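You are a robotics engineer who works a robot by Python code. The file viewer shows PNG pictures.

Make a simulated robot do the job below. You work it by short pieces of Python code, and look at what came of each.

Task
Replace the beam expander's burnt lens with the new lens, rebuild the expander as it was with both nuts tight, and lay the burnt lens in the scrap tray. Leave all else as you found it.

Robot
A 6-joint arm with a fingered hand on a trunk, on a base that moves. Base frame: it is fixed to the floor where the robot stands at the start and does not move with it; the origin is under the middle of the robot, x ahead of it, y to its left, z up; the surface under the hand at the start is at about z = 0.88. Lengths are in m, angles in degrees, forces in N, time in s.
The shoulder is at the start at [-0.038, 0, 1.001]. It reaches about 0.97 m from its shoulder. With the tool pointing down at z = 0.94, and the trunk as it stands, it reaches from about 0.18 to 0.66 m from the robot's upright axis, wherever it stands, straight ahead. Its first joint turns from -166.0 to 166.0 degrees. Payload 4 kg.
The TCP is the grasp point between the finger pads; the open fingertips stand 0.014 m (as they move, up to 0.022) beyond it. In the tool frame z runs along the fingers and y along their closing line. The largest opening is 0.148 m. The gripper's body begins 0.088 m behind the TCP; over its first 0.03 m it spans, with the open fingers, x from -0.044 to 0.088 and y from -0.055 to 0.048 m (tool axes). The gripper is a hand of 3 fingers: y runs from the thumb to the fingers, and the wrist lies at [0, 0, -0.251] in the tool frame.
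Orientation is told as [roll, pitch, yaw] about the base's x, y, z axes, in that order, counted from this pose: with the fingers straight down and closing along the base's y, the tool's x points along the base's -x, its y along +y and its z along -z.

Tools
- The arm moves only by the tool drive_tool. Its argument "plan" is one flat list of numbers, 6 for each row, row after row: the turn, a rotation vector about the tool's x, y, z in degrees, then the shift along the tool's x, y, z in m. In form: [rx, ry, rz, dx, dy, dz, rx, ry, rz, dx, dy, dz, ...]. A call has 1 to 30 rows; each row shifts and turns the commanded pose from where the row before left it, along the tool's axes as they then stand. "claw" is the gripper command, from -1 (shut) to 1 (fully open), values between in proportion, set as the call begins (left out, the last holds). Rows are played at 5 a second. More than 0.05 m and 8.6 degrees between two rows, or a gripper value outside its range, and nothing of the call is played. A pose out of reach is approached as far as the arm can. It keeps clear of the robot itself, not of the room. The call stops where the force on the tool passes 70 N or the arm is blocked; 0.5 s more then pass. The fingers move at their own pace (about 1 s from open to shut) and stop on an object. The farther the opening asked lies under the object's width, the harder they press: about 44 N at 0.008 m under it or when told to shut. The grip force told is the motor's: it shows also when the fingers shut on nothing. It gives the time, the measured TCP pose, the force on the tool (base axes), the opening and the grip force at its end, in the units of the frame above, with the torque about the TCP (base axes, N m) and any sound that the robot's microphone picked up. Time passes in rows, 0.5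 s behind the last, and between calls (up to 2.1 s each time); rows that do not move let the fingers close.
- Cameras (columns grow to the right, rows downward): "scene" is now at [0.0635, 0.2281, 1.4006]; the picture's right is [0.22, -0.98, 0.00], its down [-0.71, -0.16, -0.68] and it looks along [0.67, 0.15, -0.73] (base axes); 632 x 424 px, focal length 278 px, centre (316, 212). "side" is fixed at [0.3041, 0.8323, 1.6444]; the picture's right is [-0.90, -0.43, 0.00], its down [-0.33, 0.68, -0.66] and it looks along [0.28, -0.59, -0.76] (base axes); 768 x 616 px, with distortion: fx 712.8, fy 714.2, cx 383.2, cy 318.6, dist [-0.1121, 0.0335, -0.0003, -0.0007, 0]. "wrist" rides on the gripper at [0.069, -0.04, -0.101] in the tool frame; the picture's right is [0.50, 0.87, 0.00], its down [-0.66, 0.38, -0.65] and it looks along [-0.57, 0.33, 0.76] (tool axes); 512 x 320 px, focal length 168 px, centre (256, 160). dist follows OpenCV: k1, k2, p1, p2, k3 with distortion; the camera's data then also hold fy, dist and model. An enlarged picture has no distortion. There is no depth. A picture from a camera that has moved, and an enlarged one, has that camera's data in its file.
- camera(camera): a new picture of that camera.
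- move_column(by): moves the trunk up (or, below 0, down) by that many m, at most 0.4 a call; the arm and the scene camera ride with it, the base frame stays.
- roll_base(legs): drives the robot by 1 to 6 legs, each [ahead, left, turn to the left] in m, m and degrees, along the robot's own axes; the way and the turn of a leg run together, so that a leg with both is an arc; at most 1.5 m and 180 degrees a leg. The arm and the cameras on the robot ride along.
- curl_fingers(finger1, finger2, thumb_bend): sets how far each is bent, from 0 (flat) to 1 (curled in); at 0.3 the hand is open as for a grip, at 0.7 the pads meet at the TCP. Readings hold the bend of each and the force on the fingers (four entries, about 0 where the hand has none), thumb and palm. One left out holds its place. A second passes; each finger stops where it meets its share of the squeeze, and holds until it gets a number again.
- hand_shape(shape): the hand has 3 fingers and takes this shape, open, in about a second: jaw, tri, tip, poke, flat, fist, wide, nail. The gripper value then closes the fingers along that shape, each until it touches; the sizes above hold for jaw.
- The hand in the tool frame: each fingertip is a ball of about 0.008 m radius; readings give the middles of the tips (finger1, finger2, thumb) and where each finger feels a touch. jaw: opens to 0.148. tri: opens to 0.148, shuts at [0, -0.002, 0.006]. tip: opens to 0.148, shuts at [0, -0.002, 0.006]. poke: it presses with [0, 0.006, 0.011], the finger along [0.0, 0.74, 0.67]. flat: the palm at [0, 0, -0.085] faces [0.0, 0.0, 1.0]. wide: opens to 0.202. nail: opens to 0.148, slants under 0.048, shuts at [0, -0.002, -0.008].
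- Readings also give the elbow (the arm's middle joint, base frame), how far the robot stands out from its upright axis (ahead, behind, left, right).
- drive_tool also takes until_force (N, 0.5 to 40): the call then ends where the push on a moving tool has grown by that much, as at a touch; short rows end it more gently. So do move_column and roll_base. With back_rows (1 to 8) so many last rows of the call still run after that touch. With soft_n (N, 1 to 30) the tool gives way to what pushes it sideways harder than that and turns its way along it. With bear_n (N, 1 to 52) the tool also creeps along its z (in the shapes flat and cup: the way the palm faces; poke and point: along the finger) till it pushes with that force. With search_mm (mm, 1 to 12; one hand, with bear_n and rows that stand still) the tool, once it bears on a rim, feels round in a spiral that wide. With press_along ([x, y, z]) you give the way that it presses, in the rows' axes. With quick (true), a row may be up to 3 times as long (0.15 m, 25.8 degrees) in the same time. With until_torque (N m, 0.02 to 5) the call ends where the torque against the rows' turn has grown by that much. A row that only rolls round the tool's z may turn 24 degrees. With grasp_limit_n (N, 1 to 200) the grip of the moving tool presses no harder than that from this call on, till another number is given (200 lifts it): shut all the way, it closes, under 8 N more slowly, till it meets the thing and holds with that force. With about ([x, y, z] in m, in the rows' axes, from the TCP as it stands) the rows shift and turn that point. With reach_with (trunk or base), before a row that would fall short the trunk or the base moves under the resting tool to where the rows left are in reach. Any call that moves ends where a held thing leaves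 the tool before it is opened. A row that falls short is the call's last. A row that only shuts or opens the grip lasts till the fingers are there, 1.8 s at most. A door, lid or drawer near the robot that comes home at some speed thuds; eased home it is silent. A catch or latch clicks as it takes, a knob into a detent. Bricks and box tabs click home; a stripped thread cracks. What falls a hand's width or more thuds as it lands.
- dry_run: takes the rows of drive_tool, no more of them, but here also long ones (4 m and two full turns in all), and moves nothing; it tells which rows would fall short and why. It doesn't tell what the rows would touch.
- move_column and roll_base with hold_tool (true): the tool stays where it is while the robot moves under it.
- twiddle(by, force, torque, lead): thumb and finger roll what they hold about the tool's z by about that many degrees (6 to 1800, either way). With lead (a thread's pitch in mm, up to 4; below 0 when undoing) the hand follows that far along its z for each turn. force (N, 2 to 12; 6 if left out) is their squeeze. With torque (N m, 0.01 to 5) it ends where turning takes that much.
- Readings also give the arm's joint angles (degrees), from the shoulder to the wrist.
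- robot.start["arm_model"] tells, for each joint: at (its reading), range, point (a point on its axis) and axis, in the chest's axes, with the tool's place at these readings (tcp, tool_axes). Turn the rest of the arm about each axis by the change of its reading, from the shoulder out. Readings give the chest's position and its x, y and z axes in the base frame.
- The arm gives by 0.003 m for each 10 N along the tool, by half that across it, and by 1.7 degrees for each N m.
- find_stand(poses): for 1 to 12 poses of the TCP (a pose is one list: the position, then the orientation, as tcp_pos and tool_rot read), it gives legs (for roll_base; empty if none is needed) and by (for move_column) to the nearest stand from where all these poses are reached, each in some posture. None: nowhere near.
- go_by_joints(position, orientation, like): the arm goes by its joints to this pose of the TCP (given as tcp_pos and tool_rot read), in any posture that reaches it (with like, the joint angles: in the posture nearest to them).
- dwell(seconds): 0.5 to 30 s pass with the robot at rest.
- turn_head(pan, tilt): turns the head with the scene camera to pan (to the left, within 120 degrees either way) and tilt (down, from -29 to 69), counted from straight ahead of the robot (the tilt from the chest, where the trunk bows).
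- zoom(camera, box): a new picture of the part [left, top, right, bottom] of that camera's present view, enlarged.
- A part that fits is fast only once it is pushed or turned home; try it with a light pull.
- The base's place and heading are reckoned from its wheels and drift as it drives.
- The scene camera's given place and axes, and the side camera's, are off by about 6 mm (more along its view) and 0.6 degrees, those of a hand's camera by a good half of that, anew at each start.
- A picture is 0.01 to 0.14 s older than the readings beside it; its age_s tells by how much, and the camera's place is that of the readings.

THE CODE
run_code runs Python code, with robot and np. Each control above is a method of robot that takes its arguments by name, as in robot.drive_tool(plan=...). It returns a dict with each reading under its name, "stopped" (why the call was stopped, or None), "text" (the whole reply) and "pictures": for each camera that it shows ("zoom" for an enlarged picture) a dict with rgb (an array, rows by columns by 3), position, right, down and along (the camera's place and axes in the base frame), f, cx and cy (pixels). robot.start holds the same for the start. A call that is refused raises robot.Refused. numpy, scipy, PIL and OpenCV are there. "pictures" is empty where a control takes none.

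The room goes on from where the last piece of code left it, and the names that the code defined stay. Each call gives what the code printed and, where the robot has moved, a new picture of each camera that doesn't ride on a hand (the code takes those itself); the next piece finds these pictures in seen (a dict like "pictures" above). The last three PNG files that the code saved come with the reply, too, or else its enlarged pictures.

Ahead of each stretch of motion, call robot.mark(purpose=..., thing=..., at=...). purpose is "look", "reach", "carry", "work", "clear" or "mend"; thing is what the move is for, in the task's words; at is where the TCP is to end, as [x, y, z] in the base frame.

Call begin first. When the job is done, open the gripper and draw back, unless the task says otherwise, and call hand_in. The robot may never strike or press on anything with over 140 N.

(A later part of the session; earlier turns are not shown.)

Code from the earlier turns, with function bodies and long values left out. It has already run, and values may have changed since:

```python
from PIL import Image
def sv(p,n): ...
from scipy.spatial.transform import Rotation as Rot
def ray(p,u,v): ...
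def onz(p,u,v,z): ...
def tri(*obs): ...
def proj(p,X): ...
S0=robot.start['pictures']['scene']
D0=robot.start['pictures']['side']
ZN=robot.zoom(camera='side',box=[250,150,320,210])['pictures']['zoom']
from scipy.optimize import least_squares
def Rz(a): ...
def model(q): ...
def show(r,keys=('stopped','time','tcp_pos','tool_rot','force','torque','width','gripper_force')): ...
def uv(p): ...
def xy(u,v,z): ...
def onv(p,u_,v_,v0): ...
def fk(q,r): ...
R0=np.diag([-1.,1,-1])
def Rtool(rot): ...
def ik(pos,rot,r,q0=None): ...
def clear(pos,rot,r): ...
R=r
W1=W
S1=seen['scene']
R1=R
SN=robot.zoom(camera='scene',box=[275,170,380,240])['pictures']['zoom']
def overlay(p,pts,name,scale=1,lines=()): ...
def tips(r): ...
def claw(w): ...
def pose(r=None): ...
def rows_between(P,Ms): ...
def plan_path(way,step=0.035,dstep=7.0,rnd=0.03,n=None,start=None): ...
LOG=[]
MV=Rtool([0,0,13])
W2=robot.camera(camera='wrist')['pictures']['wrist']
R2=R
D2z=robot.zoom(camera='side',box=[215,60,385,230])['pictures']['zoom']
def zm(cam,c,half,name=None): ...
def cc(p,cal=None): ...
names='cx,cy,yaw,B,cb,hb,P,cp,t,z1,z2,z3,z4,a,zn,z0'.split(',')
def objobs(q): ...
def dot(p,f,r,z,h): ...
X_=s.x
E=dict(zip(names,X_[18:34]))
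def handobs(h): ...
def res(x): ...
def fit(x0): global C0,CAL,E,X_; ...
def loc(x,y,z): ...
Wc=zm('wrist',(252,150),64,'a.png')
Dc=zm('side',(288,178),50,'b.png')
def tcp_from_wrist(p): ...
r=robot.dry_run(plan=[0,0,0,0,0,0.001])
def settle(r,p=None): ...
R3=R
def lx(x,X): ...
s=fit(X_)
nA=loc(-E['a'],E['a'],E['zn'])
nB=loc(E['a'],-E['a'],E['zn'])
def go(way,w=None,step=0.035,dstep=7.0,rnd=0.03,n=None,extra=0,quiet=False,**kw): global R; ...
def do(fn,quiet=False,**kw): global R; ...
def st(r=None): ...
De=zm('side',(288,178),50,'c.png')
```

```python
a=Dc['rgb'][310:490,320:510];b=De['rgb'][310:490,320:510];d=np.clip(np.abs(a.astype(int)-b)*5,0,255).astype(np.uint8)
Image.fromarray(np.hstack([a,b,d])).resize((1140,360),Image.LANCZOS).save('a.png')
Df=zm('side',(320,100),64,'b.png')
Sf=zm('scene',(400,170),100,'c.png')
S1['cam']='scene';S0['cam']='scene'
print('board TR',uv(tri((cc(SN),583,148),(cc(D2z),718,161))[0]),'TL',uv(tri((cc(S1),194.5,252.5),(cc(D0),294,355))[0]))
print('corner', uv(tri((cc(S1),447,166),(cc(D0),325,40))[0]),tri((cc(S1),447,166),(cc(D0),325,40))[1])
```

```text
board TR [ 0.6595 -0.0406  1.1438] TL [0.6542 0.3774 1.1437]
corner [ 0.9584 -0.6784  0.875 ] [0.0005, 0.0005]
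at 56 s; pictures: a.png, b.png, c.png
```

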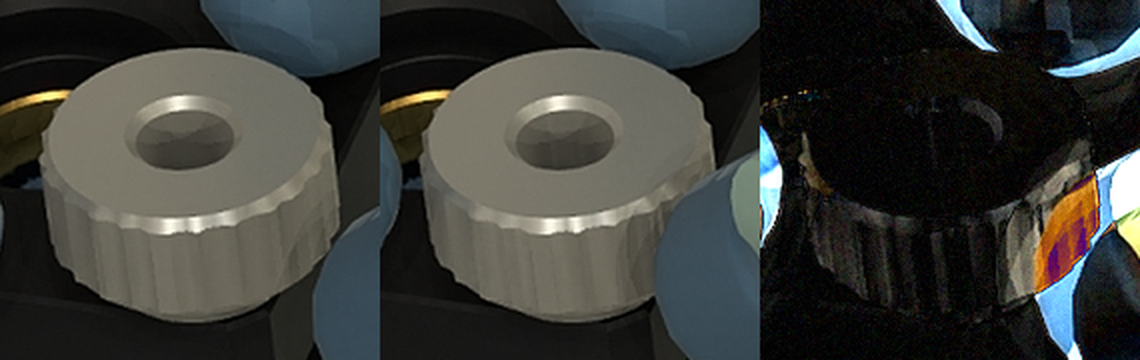

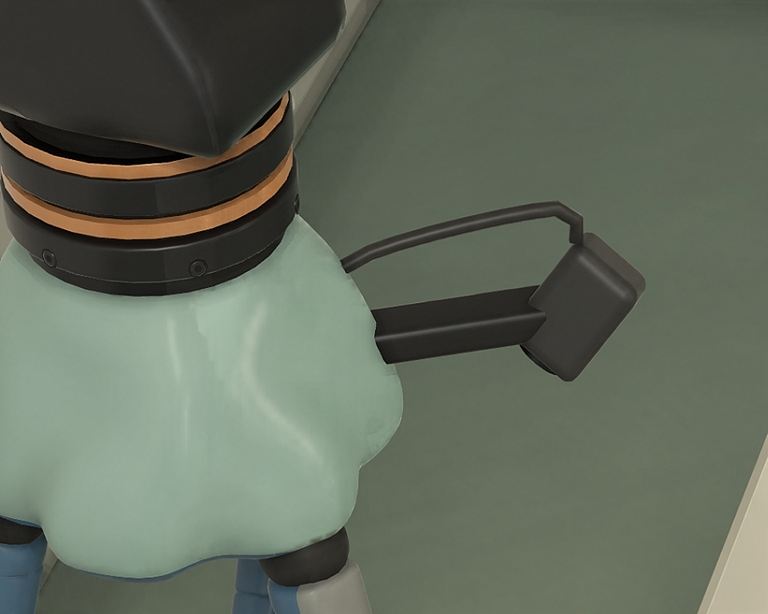

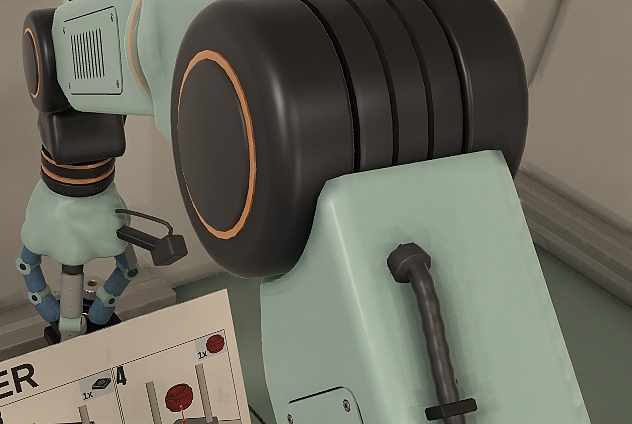

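```python
print('wall',tri((cc(S1),185,238),(cc(D0),60,465))[1],uv(tri((cc(S1),185,238),(cc(D0),60,465))[0]),uv(tri((cc(S1),192,258),(cc(D0),113,493))[0]))
go([(xy(0.7828,0.0315,1.0447),pose()[1])],n=2,quiet=True)
do('drive_tool',plan=[0.0]*6,claw=-1,grasp_limit_n=30)
do('drive_tool',plan=[0,0,-4,0,0,0]*6,until_torque=0.5)
Dg=zm('side',(288,178),50,'a.png')
Dh=zm('side',(290,245),60,'b.png')
```

```text
wall [0.0013, 0.0013] [0.9467 0.4352 0.9221] [0.8941 0.4332 0.8779]
stop None | t 58.1 | uvz [0.7823 0.032  1.0415] rot [ 0.3 -0.5 12.5] F [-1.9, 0.6, -0.4] T [-0.04, -0.01, -0.05] w 0.0212 g 30.0 ff [24.3, 25.1, 0.1, 0.0, 24.8, 0.0] bend [0.66, 0.65, 0.64] tips [[0.0153, 0.0078, 0.0057], [-0.0161, 0.0089, 0.0057], [-0.0013, -0.0165, 0.0051]] J [9.7, 39.8, 0.0, 72.1, 1.2, 63.6, -99.5] chest [0.143  0.1332 1.169 ]
   > mean force: [-0.36, 0.16, 0.0]
   > touch: [[0.0112, 0.0058, 0.0063], [-0.0118, 0.0064, 0.0053], [-0.0009, -0.0129, 0.0052]]
stop None | t 59.8 | uvz [0.7829 0.0313 1.0417] rot [ 0.1 -0.6 36. ] F [-0.8, -3.3, 0.0] T [-0.03, 0.04, -0.26] w 0.0219 g 30.3 ff [26.0, 29.2, 0.1, 0.0, 29.5, 0.1] bend [0.66, 0.65, 0.64] tips [[0.012, 0.011, 0.0048], [-0.0183, 0.0043, 0.0048], [-0.0013, -0.0165, 0.0051]] J [9.8, 39.7, 0.0, 72.3, 1.3, 63.4, -123.3] chest [0.143  0.1328 1.1691]
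   > touch: [[0.0079, 0.009, 0.0055], [-0.0138, 0.0042, 0.0046], [-0.0013, -0.0124, 0.0049]]
at 60 s; pictures: scene, side, a.png, b.png
```

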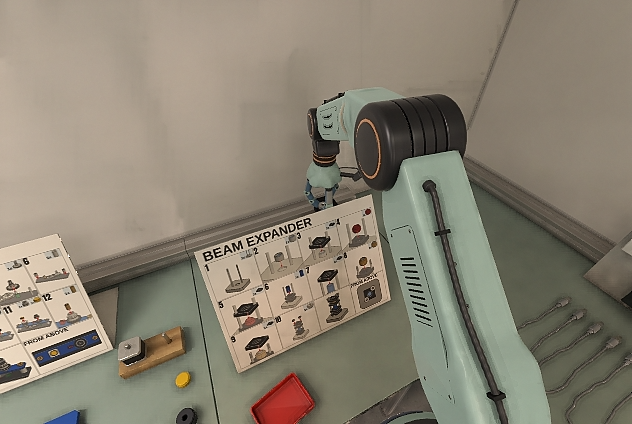

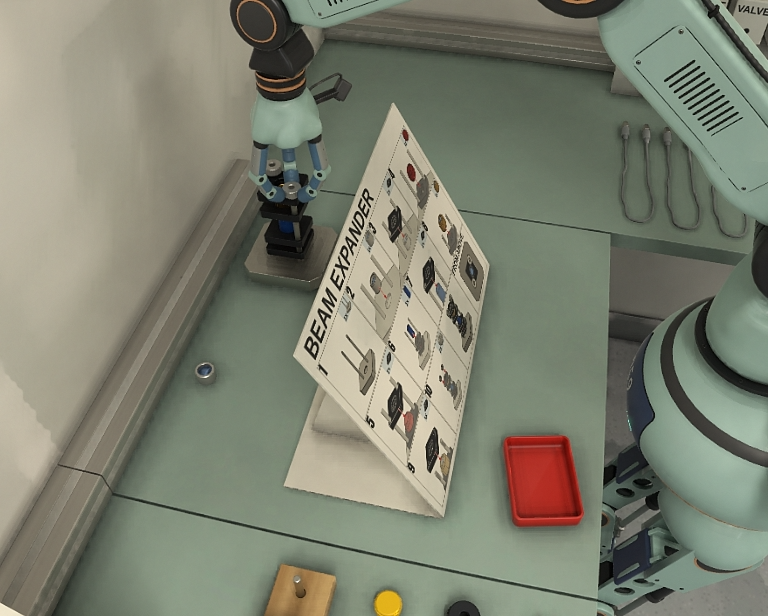

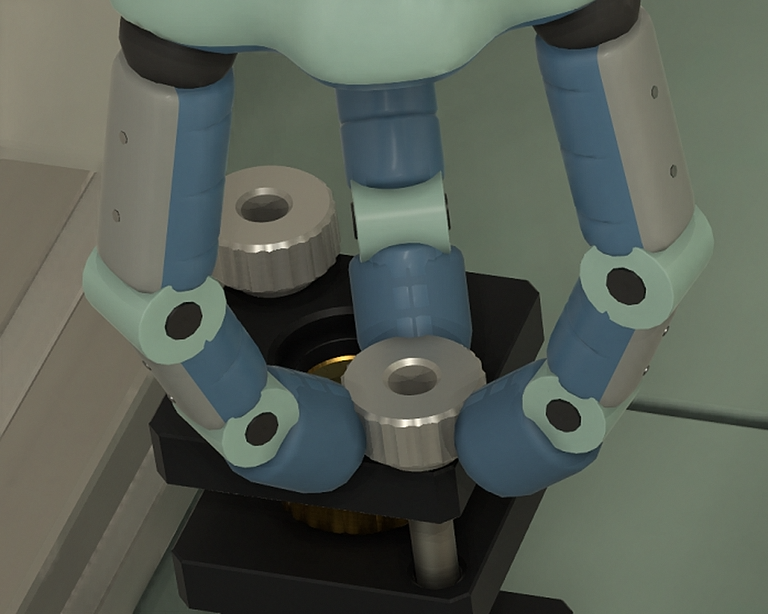

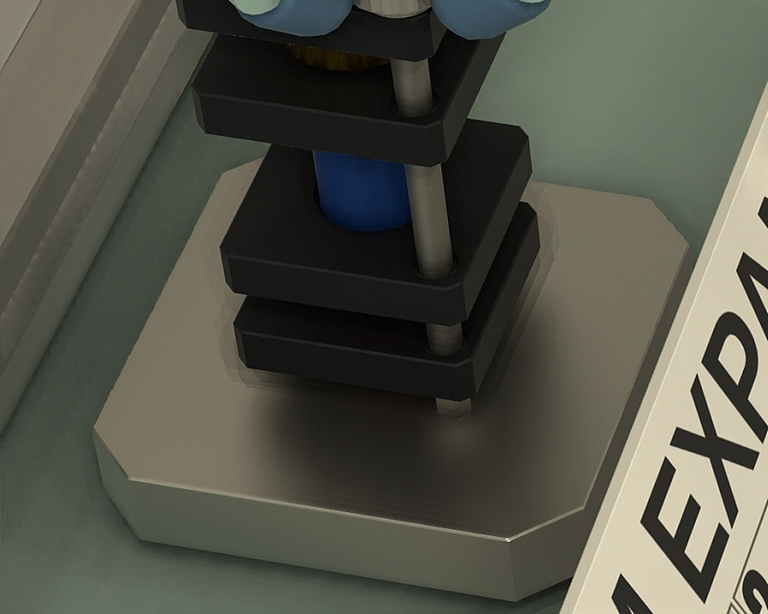

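```python
do('drive_tool',plan=[0,0,-5,0,0,0]*8,until_torque=0.5)
Dg2=zm('side',(288,178),50,'a.png')
def cmp(ps,box,name,k=2):
    l,t,r,b=box;im=np.hstack([p['rgb'][t:b,l:r] for p in ps]);Image.fromarray(im).resize((im.shape[1]*k,im.shape[0]*k),Image.LANCZOS).save(name)
cmp([De,Dg,Dg2],(320,310,510,490),'b.png')
```

```text
stop stopped in row 8: the held thing left the tool; the commanded pose is now the measured one | t 62.3 | uvz [0.7889 0.0269 1.0448] rot [-1.1 -0.6 76.4] F [9.9, -5.7, -1.1] T [-0.07, -0.1, -0.01] w 0.0002 g 30.4 ff [0.0, 0.0, 0.0, 0.0, 0.1, 0.0] bend [0.75, 0.82, 0.77] tips [[0.0077, -0.0185, -0.0033], [0.0152, 0.0012, -0.0104], [-0.0006, 0.0019, -0.0033]] J [10.0, 40.1, 0.0, 71.0, 1.1, 63.6, -163.8] chest [0.1451 0.1309 1.1694]
   > stopped in row 8: the held thing left the tool; the commanded pose is now the measured one
at 62 s; pictures: scene, side, a.png, b.png
```

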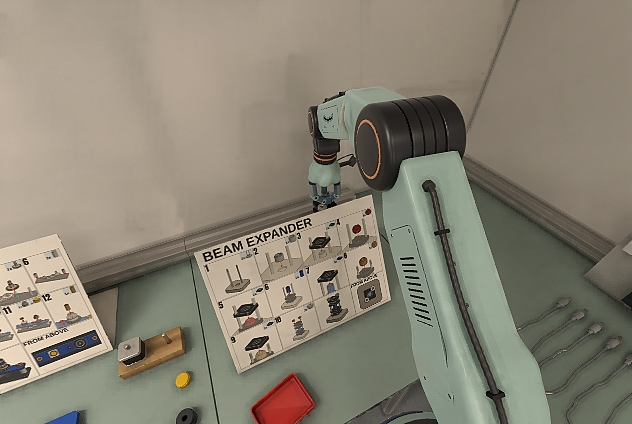

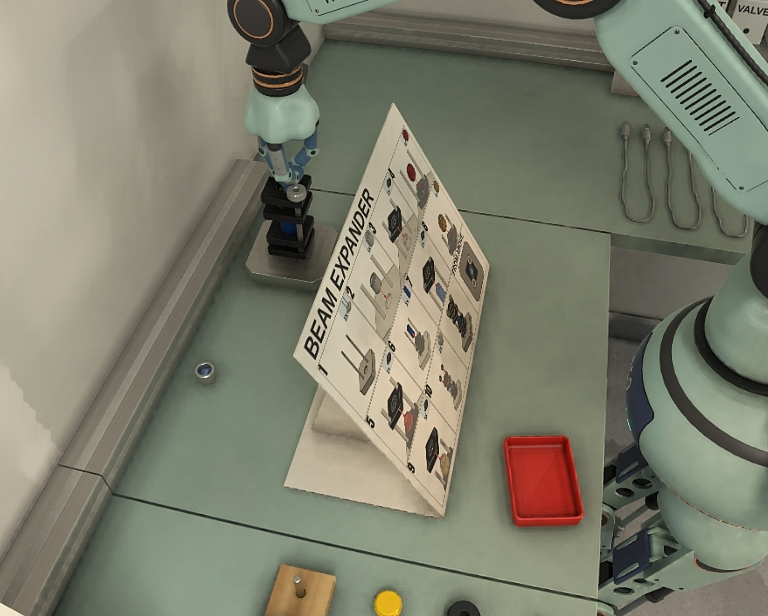

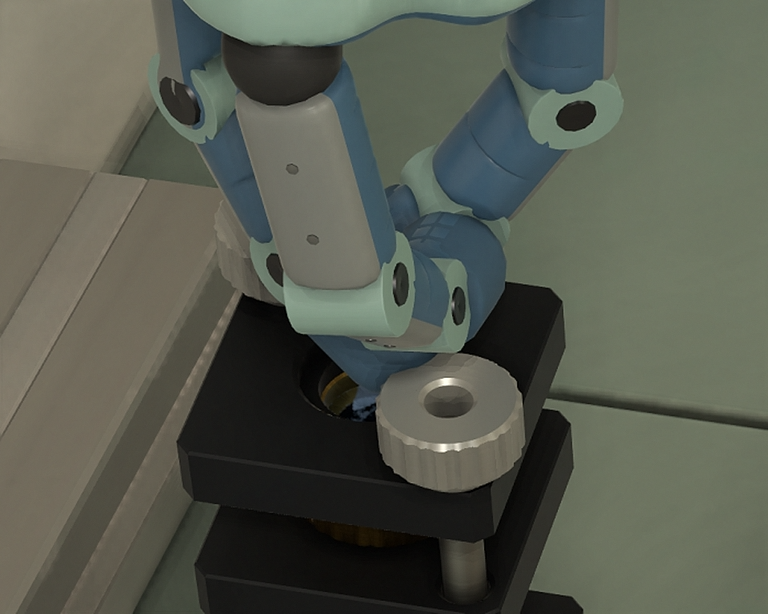

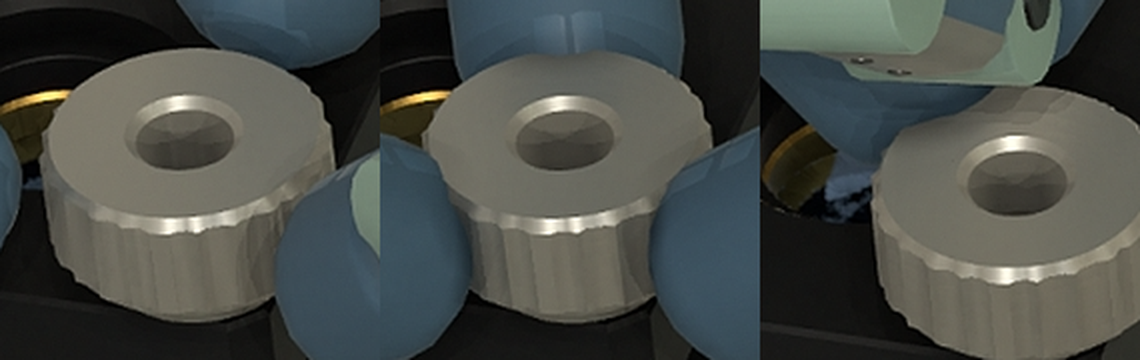

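```python
Dh2=zm('side',(290,245),60,'a.png')
Wg=zm('wrist',(252,150),110,'b.png')
Sg=zm('scene',(325,195),40,'c.png')
print(R['text']); print([uv(t) for t in tips(R)])
```

```text
time: 62.3
tcp_pos: [0.763, 0.2015, 1.0441]
tool_rot: [-1.2, -0.6, 76.3]
force: [9.9, -5.7, -1.1]
torque: [-0.07, -0.1, -0.01]
width: 0.0002
gripper_force: 30.4
shape: tip
bend: [0.75, 0.82, 0.77]
finger forces: [0.0, 0.0, 0.0, 0.0, 0.1, 0.0]
fingertips: [[0.0077, -0.0185, -0.0033], [0.0152, 0.0012, -0.0104], [-0.0006, 0.0019, -0.0033]]
joint angles: [10.0, 40.1, 0.0, 71.0, 1.1, 63.6, -163.8]
elbow: [0.4274, 0.1851, 1.4083]
joints allow a turn about the tool's z of: [330.0, -10.0]
trunk travel left (down, up): [-0.314, 0.003]
robot x, y, heading: [0.1479, 0.1691, 13.0]
stands out: [0.656, 0.26, 0.358, 0.26]
chest position: [0.1119, 0.1602, 1.1694]
chest axes: [[0.9715, 0.2252, -0.0744], [-0.2257, 0.9742, 0.001], [0.0727, 0.0158, 0.9972]]
head pan, tilt: [-25.0, 42.0]
stopped in row 8: the held thing left the tool; the commanded pose is now the measured one
[array([0.8019, 0.0117, 1.0483]), array([0.7808, 0.0138, 1.055 ]), array([0.7874, 0.0282, 1.048 ])]
at 63 s; pictures: a.png, b.png, c.png
```

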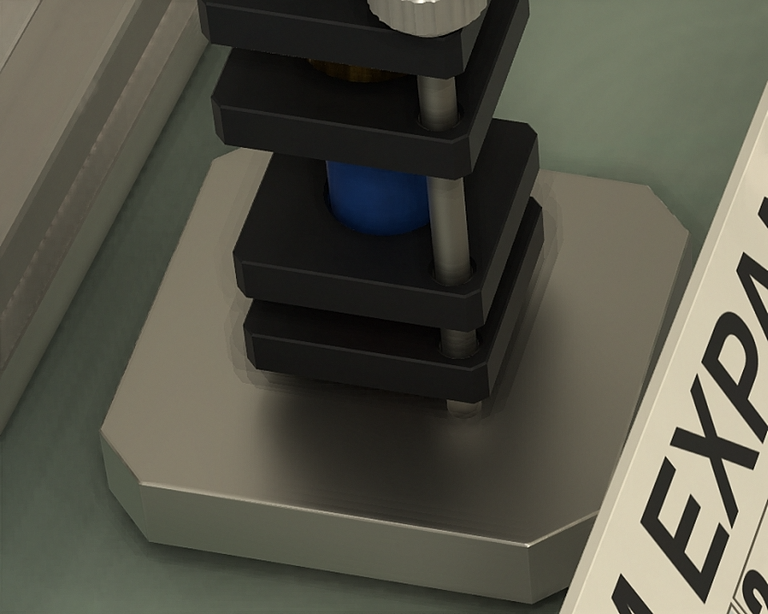

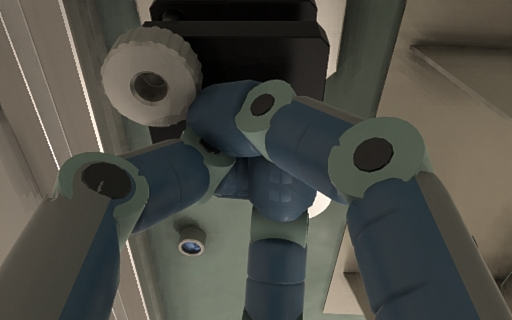

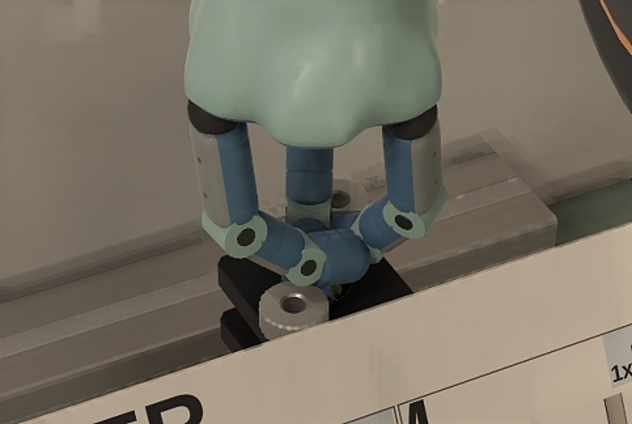

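```python
robot.mark(purpose='mend',thing='beam expander leaning on the fingertips',at=[0.768,0.198,1.068])
P,M=pose()
go([(P+xy(0.003,-0.003,0.003),M),(P+xy(0.005,-0.005,0.010),M),(P+xy(0.003,-0.003,0.024),M)],step=0.0025,rnd=0.002)
Dh3=zm('side',(290,245),60,'a.png')
Dg3=zm('side',(288,178),50,'b.png')
```

```text
stop None | t 66.4 | uvz [0.7874 0.0258 1.0685] rot [-0.7 -0.6 76.3] F [-0.6, -0.3, -0.6] T [0.04, -0.01, -0.02] w 0.0002 g 29.8 ff [0.0, 0.0, 0.0, 0.0, 0.0, 0.0] bend [0.71, 0.77, 0.83] tips [[0.0093, -0.0105, 0.0051], [0.0124, 0.0051, -0.0016], [-0.0003, 0.001, 0.0021]] J [10.2, 39.2, 0.0, 68.7, 1.2, 67.2, -163.9] chest [0.1441 0.132  1.168 ]
at 67 s; pictures: scene, side, a.png, b.png
```

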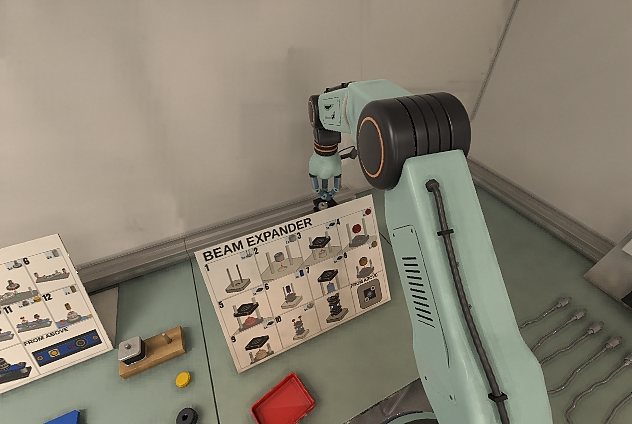

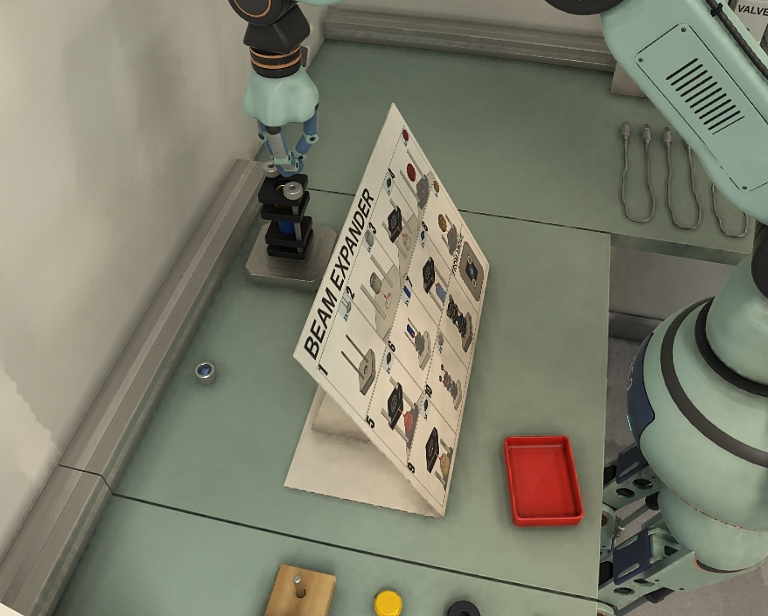

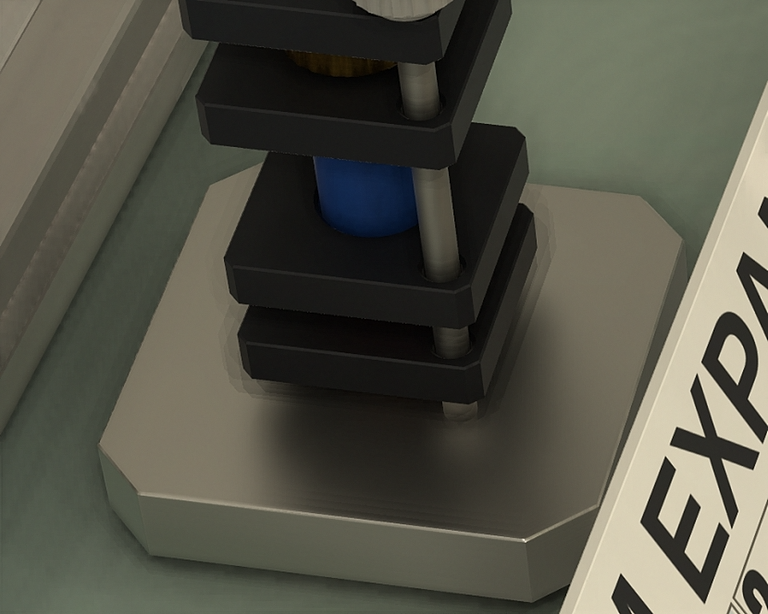

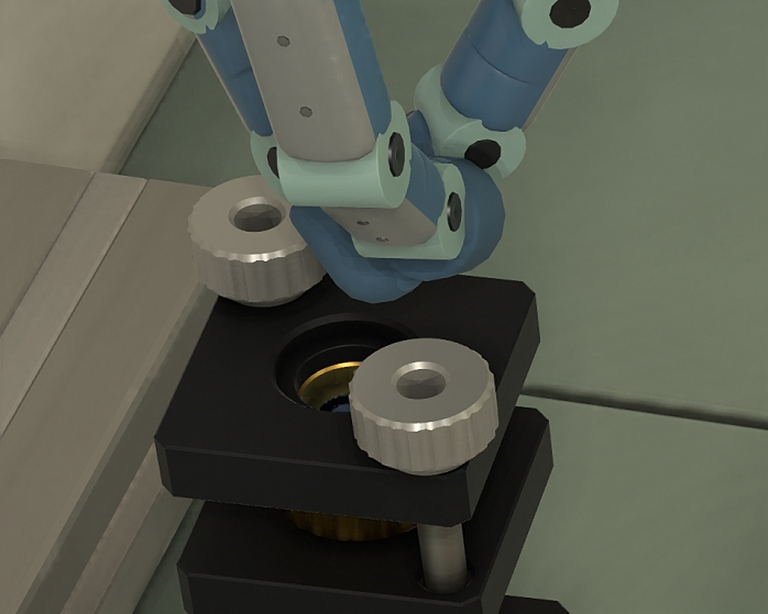

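```python
go([(xy(0.782,0.032,1.066),MV)],w=0.04,dstep=8,grasp_limit_n=14)
ZN2=robot.zoom(camera='side',box=[250,150,320,210])['pictures']['zoom'];ZN2['cam']='side'
cmp([ZN,ZN2],(335,300,585,520),'a.png',3)
Wh=zm('wrist',(252,125),60,'b.png')
Wi=zm('wrist',(240,70),64,'c.png')
```

```text
stop None | t 71.3 | uvz [0.7832 0.0312 1.0657] rot [-0.2 -0.2 13.2] F [0.6, -0.3, 0.0] T [0.03, -0.03, 0.02] w 0.0398 g 0.1 ff [0.0, 0.0, 0.1, 0.1, 0.0, 0.1] bend [0.59, 0.59, 0.59] tips [[0.0245, 0.0135, 0.0059], [-0.024, 0.015, 0.0061], [0.0008, -0.0276, 0.0053]] J [9.6, 38.7, 0.0, 70.0, 0.7, 66.9, -99.8] chest [0.144  0.1319 1.168 ]
at 71 s; pictures: scene, side, a.png, b.png, c.png
```

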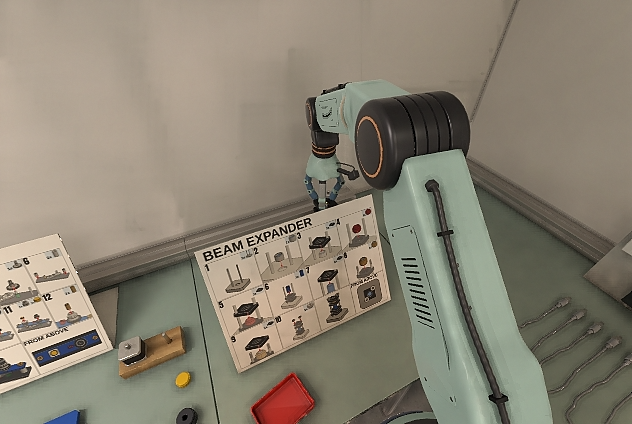

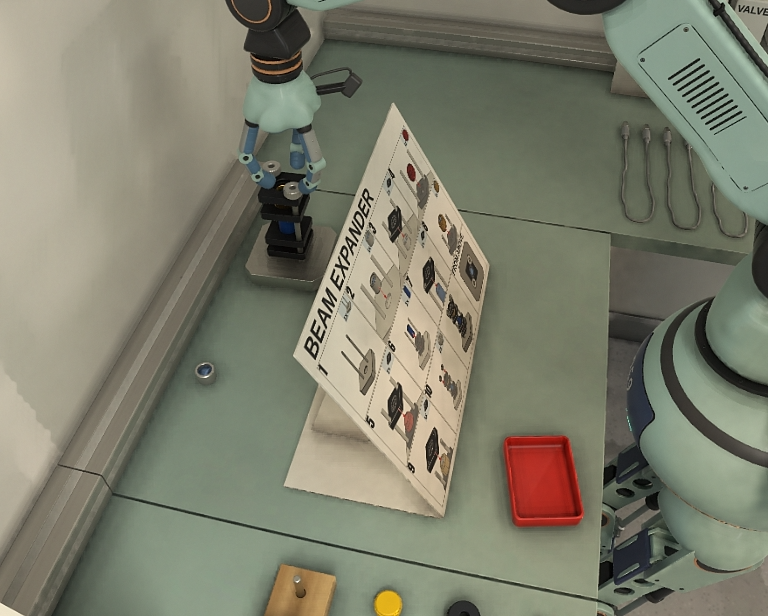

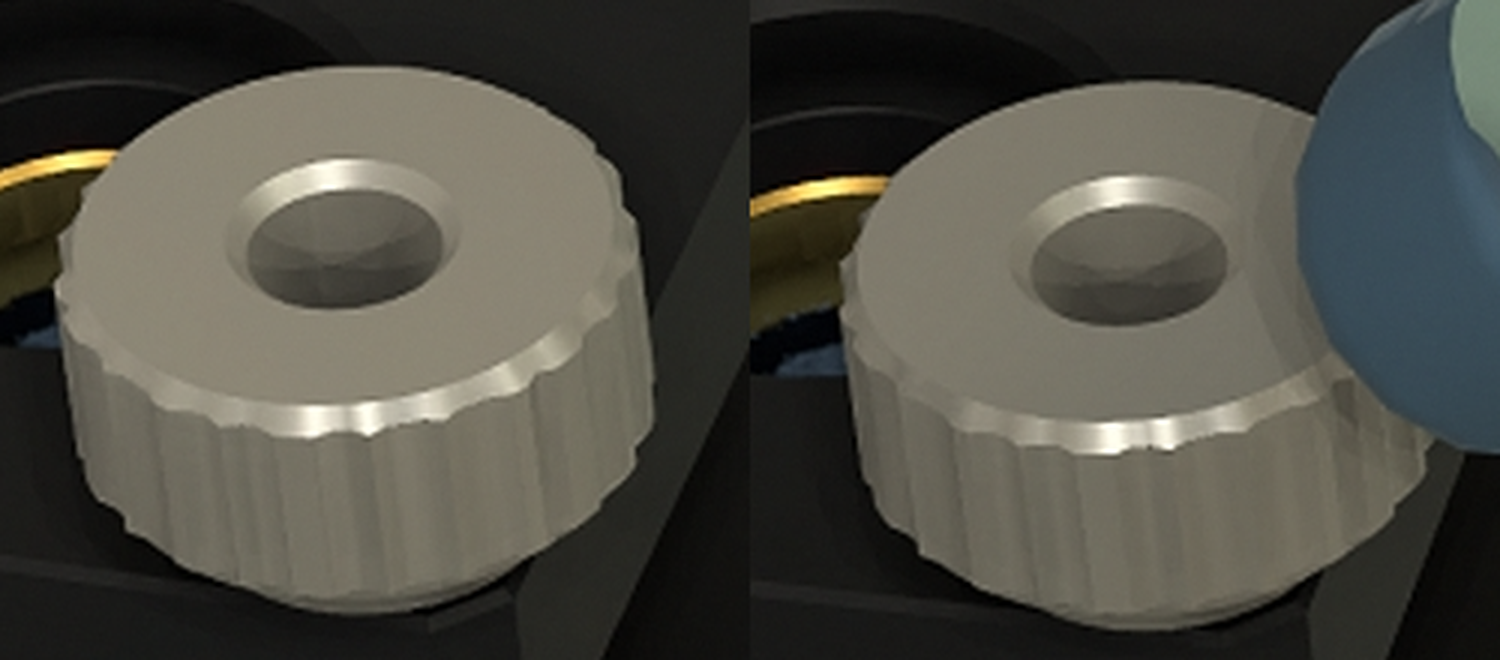

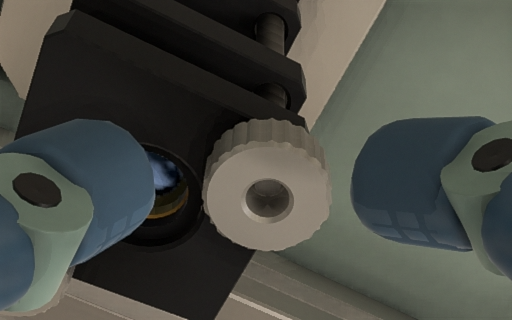

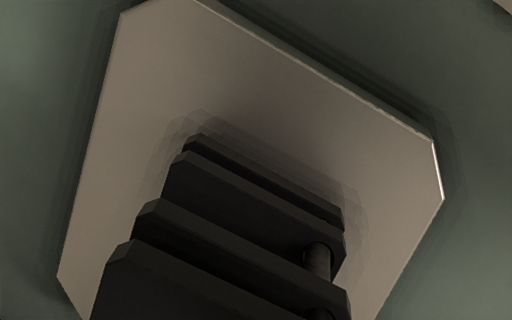

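```python
def fitpose(obs,x0=None):
    def f(x):
        return np.concatenate([(proj(cc(p),np.array([x[0],x[1],E['z0']+x[3]])+Rz(x[2])@np.array(eval(X,{},dict(E))))[0]-u_) for p,u_,X in obs])
    s=least_squares(f,[E['cx'],E['cy'],E['yaw'],0],x_scale=[1,1,1000,1]);print('pose',uv([s.x[0],s.x[1],E['z0']+s.x[3]]),s.x[2],'res',s.fun.round(1));return s.x
xs=fitpose([(Dh3,(140,494),'(B-cb,B,hb)'),(Dh3,(525,541),'(-B+cb,B,hb)'),(Dh3,(99,448),'(B,B-cb,hb)'),(Dh3,(599,506),'(-B,B-cb,hb)'),(Dh3,(683,239),'(-B,-B+cb,hb)'),(Dg3,(421,380),'(-a,a,zn)'),(Dg3,(256,213),'(a,-a,zn)')])
xw=fitpose([(Wh,(268,201),'(-a,a,zn)'),(Wi,(121,15),'(-B+cb,-B,hb)'),(Wi,(433,141),'(-B,B-cb,hb)'),(Wi,(443,199),'(-B+cb,B,hb)'),(Wi,(57,277),'(B-cb,-B,hb)')])
print(uv(onz(cc(Wh),268,201,1.043)),uv(onz(cc(Dg3),421,380,1.043)),uv(tri((cc(Wh),268,201),(cc(Dg3),421,380))[0]))
```

```text
pose [0.8024 0.0135 0.8849] 16.724634383713372 res [-0.4  1.2  0.9  0.5  0.1 -1.8  0.  -0.5 -0.6  1.1 -0.2 -0.8  0.2  0.5]
pose [0.8034 0.0132 0.8846] 16.884244165646294 res [-1.9  0.1  0.4  0.2  0.3 -0.2  1.9  0.   0.8 -0.4]
[0.7808 0.0327 1.043 ] [0.7802 0.033  1.043 ] [0.7806 0.0327 1.0429]
at 71 s; pictures: none, as the robot has not moved
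```

```python
E['cx'],E['cy'],E['yaw']=(xs[0]+xw[0])/2,(xs[1]+xw[1])/2,16.8;C0=np.array([E['cx'],E['cy'],E['z0']])
nA=xy(0.7807,0.0327,1.043)
robot.mark(purpose='reach',thing='near nut',at=[float(nA[0]),float(nA[1]),1.044])
go([(nA+[0,0,0.0005],MV)],step=0.01,quiet=True)
print(uv(R['tcp_pos']))
def defl(r):
    t=np.array(r['fingertips']);return [round(float(t[i,:2]@[-np.sin(a),np.cos(a)])*1000,1) for i,a in enumerate(np.radians([30,150,270]))],[round(float(np.hypot(*t[i,:2]))*1000,1) for i in range(3)]
do('drive_tool',plan=[0.0]*12,claw=-1,grasp_limit_n=16)
robot.mark(purpose='work',thing='near nut',at=[float(nA[0]),float(nA[1]),1.044])
for i in range(8):
    do('drive_tool',quiet=True,plan=[0,0,-4,0,0,0])
    d,rr=defl(R);print(i,uv(R['tcp_pos']),R['tool_rot'][2].round(1),R['force'],R['torque'],R['finger forces'],d,rr)
    if max(abs(x) for x in d)>3.0 or R['stopped']: break
```

```text
[0.7808 0.0334 1.0424]
stop None | t 74.1 | uvz [0.7809 0.0327 1.0424] rot [-0.   0.1 12.9] F [0.3, -1.3, 0.1] T [-0.08, -0.01, 0.05] w 0.0191 g 11.2 ff [8.8, 10.8, 0.0, 0.1, 12.9, 0.0] bend [0.65, 0.64, 0.66] tips [[0.0159, 0.0096, 0.0061], [-0.016, 0.0103, 0.0057], [-0.0008, -0.0165, 0.0063]] J [9.5, 39.9, 0.0, 71.8, 0.7, 64.3, -99.6] chest [0.144  0.1318 1.168 ]
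   > mean force: [-0.06, -0.53, 0.08]
   > touch: [[0.0109, 0.0069, 0.0054], [-0.0119, 0.0061, 0.0054], [-0.0011, -0.0124, 0.0072]]
0 [0.7809 0.0322 1.0426] 16.5 [-1.2, -2.3, -0.9] [-0.04, -0.04, -0.08] [10.4, 13.0, 0.1, 0.0, 16.4, 0.0] [1.5, 1.2, -0.8] [18.1, 19.9, 16.5]
1 [0.7817 0.0319 1.0423] 20.7 [0.2, -2.7, -0.2] [-0.05, -0.05, -0.08] [12.9, 15.4, 0.2, 0.0, 19.2, 0.0] [2.0, 1.4, -0.8] [17.2, 18.9, 16.5]
2 [0.781  0.0331 1.0436] 24.7 [0.2, -2.4, 0.4] [-0.06, 0.0, -0.16] [14.1, 14.7, 0.0, 0.0, 18.8, 0.1] [2.9, 1.4, -0.8] [18.3, 18.9, 16.5]
3 [0.7816 0.0332 1.0429] 28.6 [0.5, -2.8, -0.5] [-0.08, -0.05, -0.16] [14.5, 14.4, 0.0, 0.1, 17.3, 0.0] [2.9, 2.6, -0.8] [18.3, 17.7, 16.5]
4 [0.7822 0.0326 1.0418] 32.3 [2.1, -4.4, -0.1] [-0.07, -0.01, -0.26] [13.0, 15.2, 0.1, 0.1, 17.1, 0.0] [-0.0, 2.6, -0.8] [17.9, 17.7, 16.5]
5 [0.7809 0.0333 1.0426] 36.1 [3.1, -3.3, 0.0] [-0.04, -0.01, -0.33] [14.1, 16.6, 0.0, 0.0, 17.2, 0.0] [-0.0, 3.9, -0.8] [17.9, 17.8, 16.5]
at 78 s; pictures: scene, side
```

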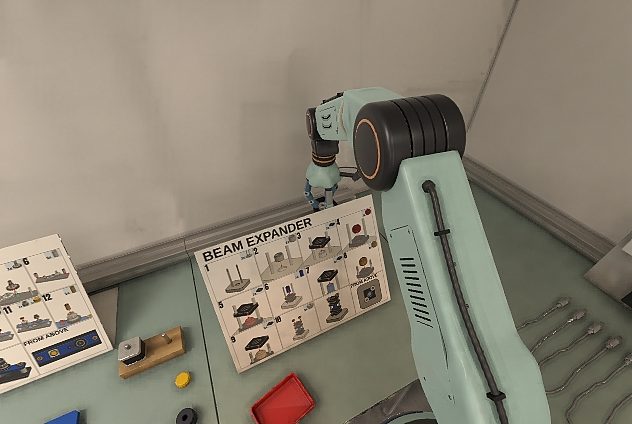

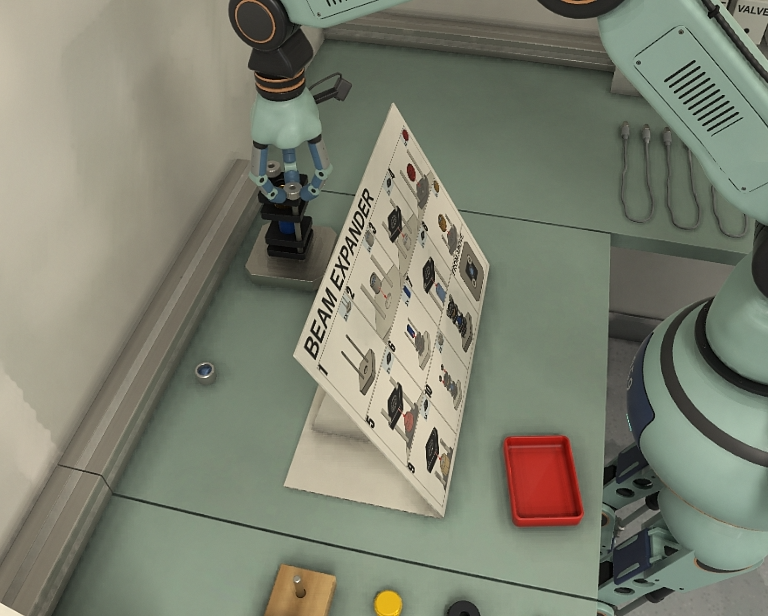

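```python
def zN(): 
    p=robot.zoom(camera='side',box=[250,150,320,210])['pictures']['zoom'];p['cam']='side';return p
ZN3=zN();cmp([ZN2,ZN3],(335,300,585,520),'a.png',3)
Wj=zm('wrist',(252,150),64,'b.png')
```

```text
at 78 s; pictures: a.png, b.png
```

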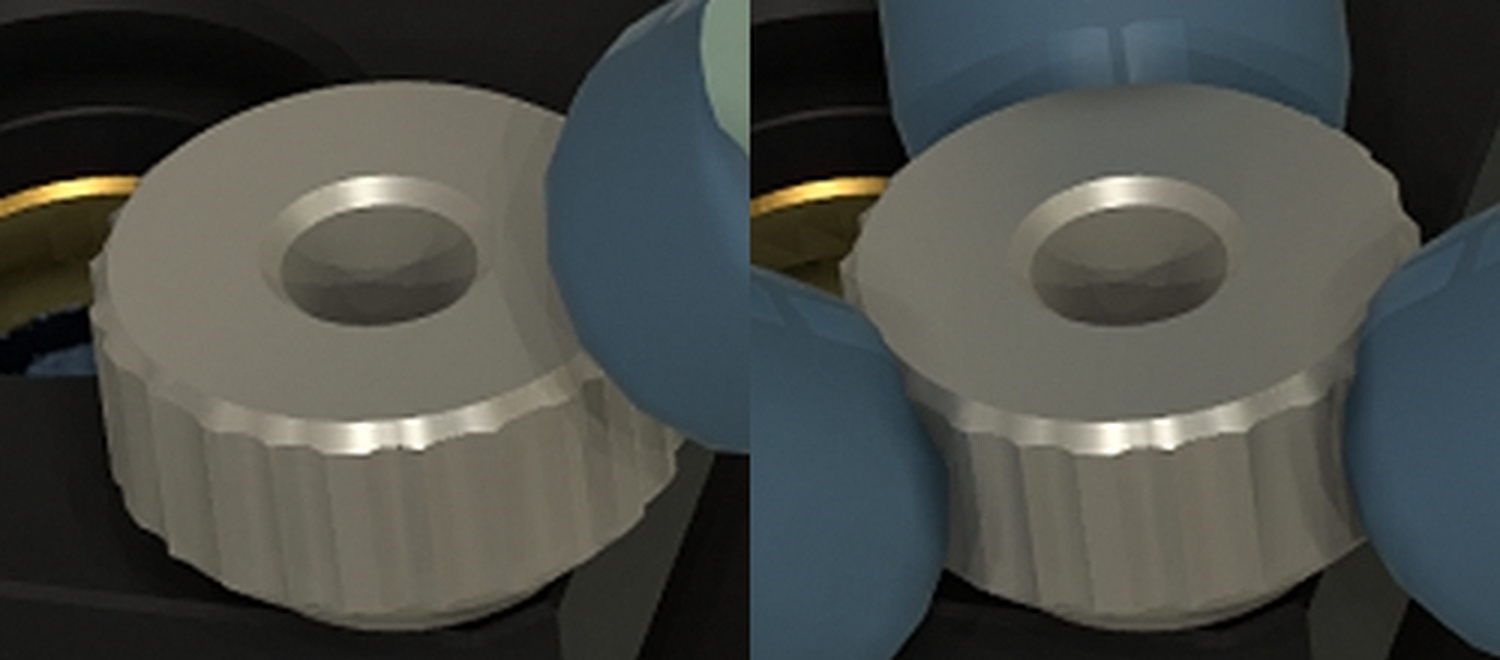

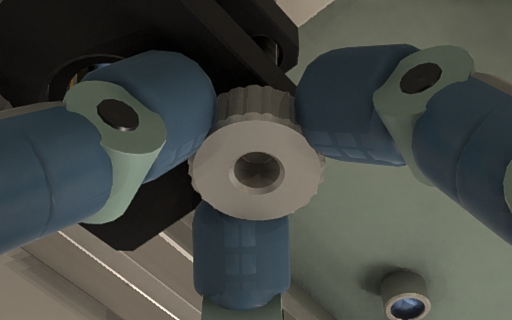

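```python
for i in range(6):
    do('drive_tool',quiet=True,plan=[0,0,-3,0,0,0])
    d,rr=defl(R);print(i,uv(R['tcp_pos']),R['tool_rot'][2].round(1),R['force'],R['torque'],R['finger forces'],d,rr,[l for l in R['text'].split('\n') if l.startswith(('touch','sound','heard'))])
    if max(abs(x) for x in d)>5.4 or R['stopped'] or np.hypot(*R['force'][:2])>7.5: break
ZN4=zN();cmp([ZN3,ZN4],(335,300,585,520),'a.png',3)
Wj=zm('wrist',(252,150),64,'b.png')
```

```text
0 [0.7815 0.0324 1.0419] 39.3 [3.1, -3.8, 0.6] [-0.04, -0.02, -0.33] [16.5, 17.0, 0.0, 0.0, 16.5, 0.0] [0.3, 3.0, 0.6] [19.0, 18.6, 16.3] ['touch: [[0.0119, 0.0074, 0.0047], [-0.0128, 0.0063, 0.0059], [-0.0001, -0.0114, 0.0057]]']
1 [0.7803 0.0316 1.0437] 42.6 [-3.4, -6.5, 1.7] [-0.04, -0.01, -0.07] [9.8, 7.0, 0.1, 0.0, 15.2, 0.0] [-2.6, -16.3, 0.3] [15.9, 17.2, 16.7] ['touch: [[0.0093, 0.0039, 0.0039], [0.0017, 0.0127, 0.0021], [-0.0009, -0.0124, 0.0067]]']
at 79 s; pictures: scene, side, a.png, b.png
```

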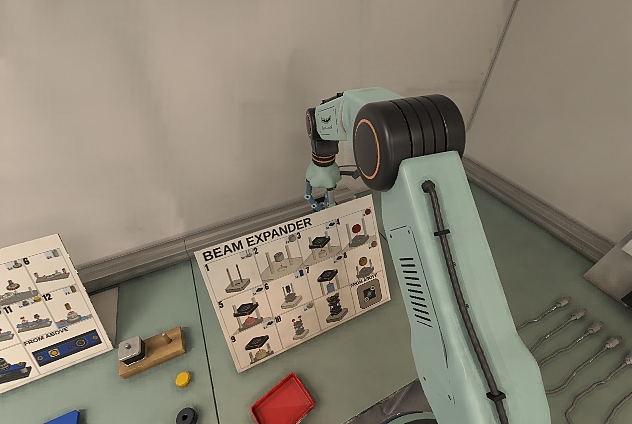

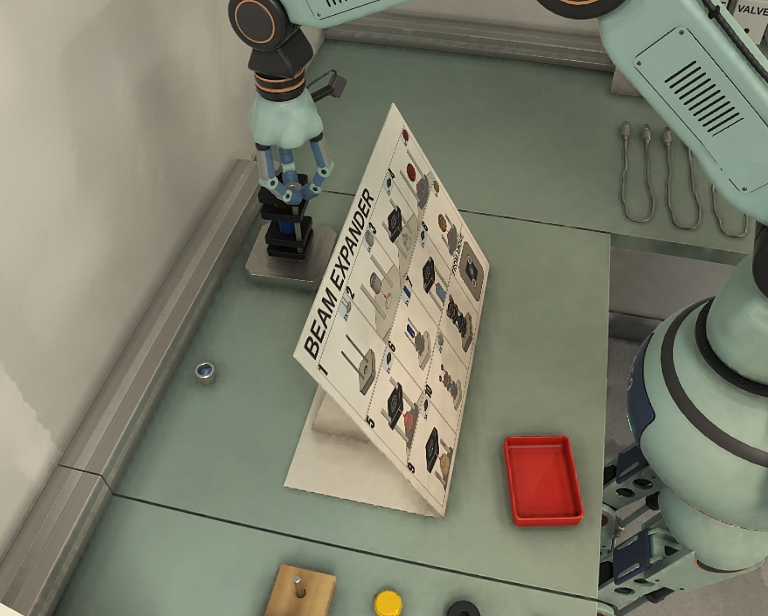

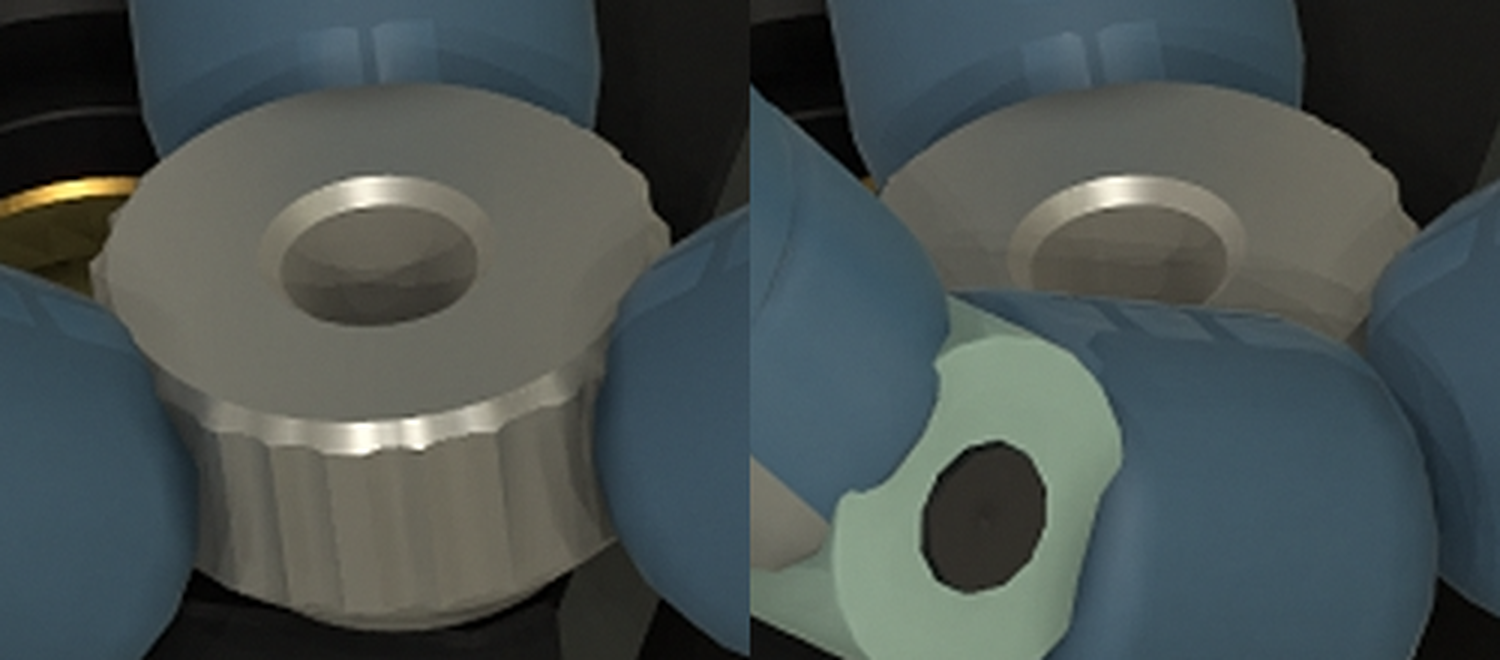

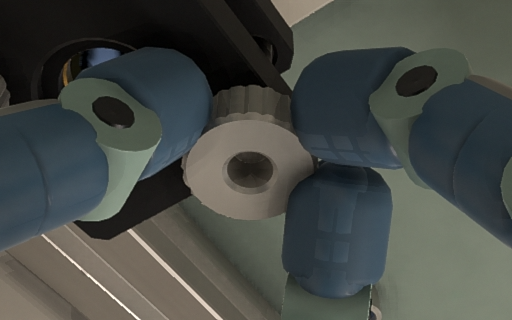

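```python
robot.mark(purpose='mend',thing='near nut, after a finger slipped',at=[float(nA[0]),float(nA[1]),1.044])
do('drive_tool',plan=[0.0]*6,claw=claw(0.034))
Sh=zm('scene',(250,352),30,'a.png')
Si=zm('scene',(345,262),36,'b.png')
Dh4=zm('side',(290,245),60,'c.png')
```

```text
stop None | t 80.7 | uvz [0.7797 0.0332 1.042 ] rot [-0.1  0.1 42.6] F [0.5, 0.4, -0.6] T [0.0, -0.01, -0.01] w 0.0351 g 0.0 ff [0.0, 0.1, 0.0, 0.0, 0.0, 0.0] bend [0.61, 0.6, 0.6] tips [[0.0225, 0.0137, 0.0057], [-0.0228, 0.0124, 0.0066], [-0.0007, -0.0246, 0.0061]] J [9.5, 39.7, 0.0, 72.0, 0.7, 64.0, -129.3] chest [0.1434 0.1329 1.1692]
   > mean force: [-3.61, -4.22, 2.79]
at 81 s; pictures: scene, side, a.png, b.png, c.png
```

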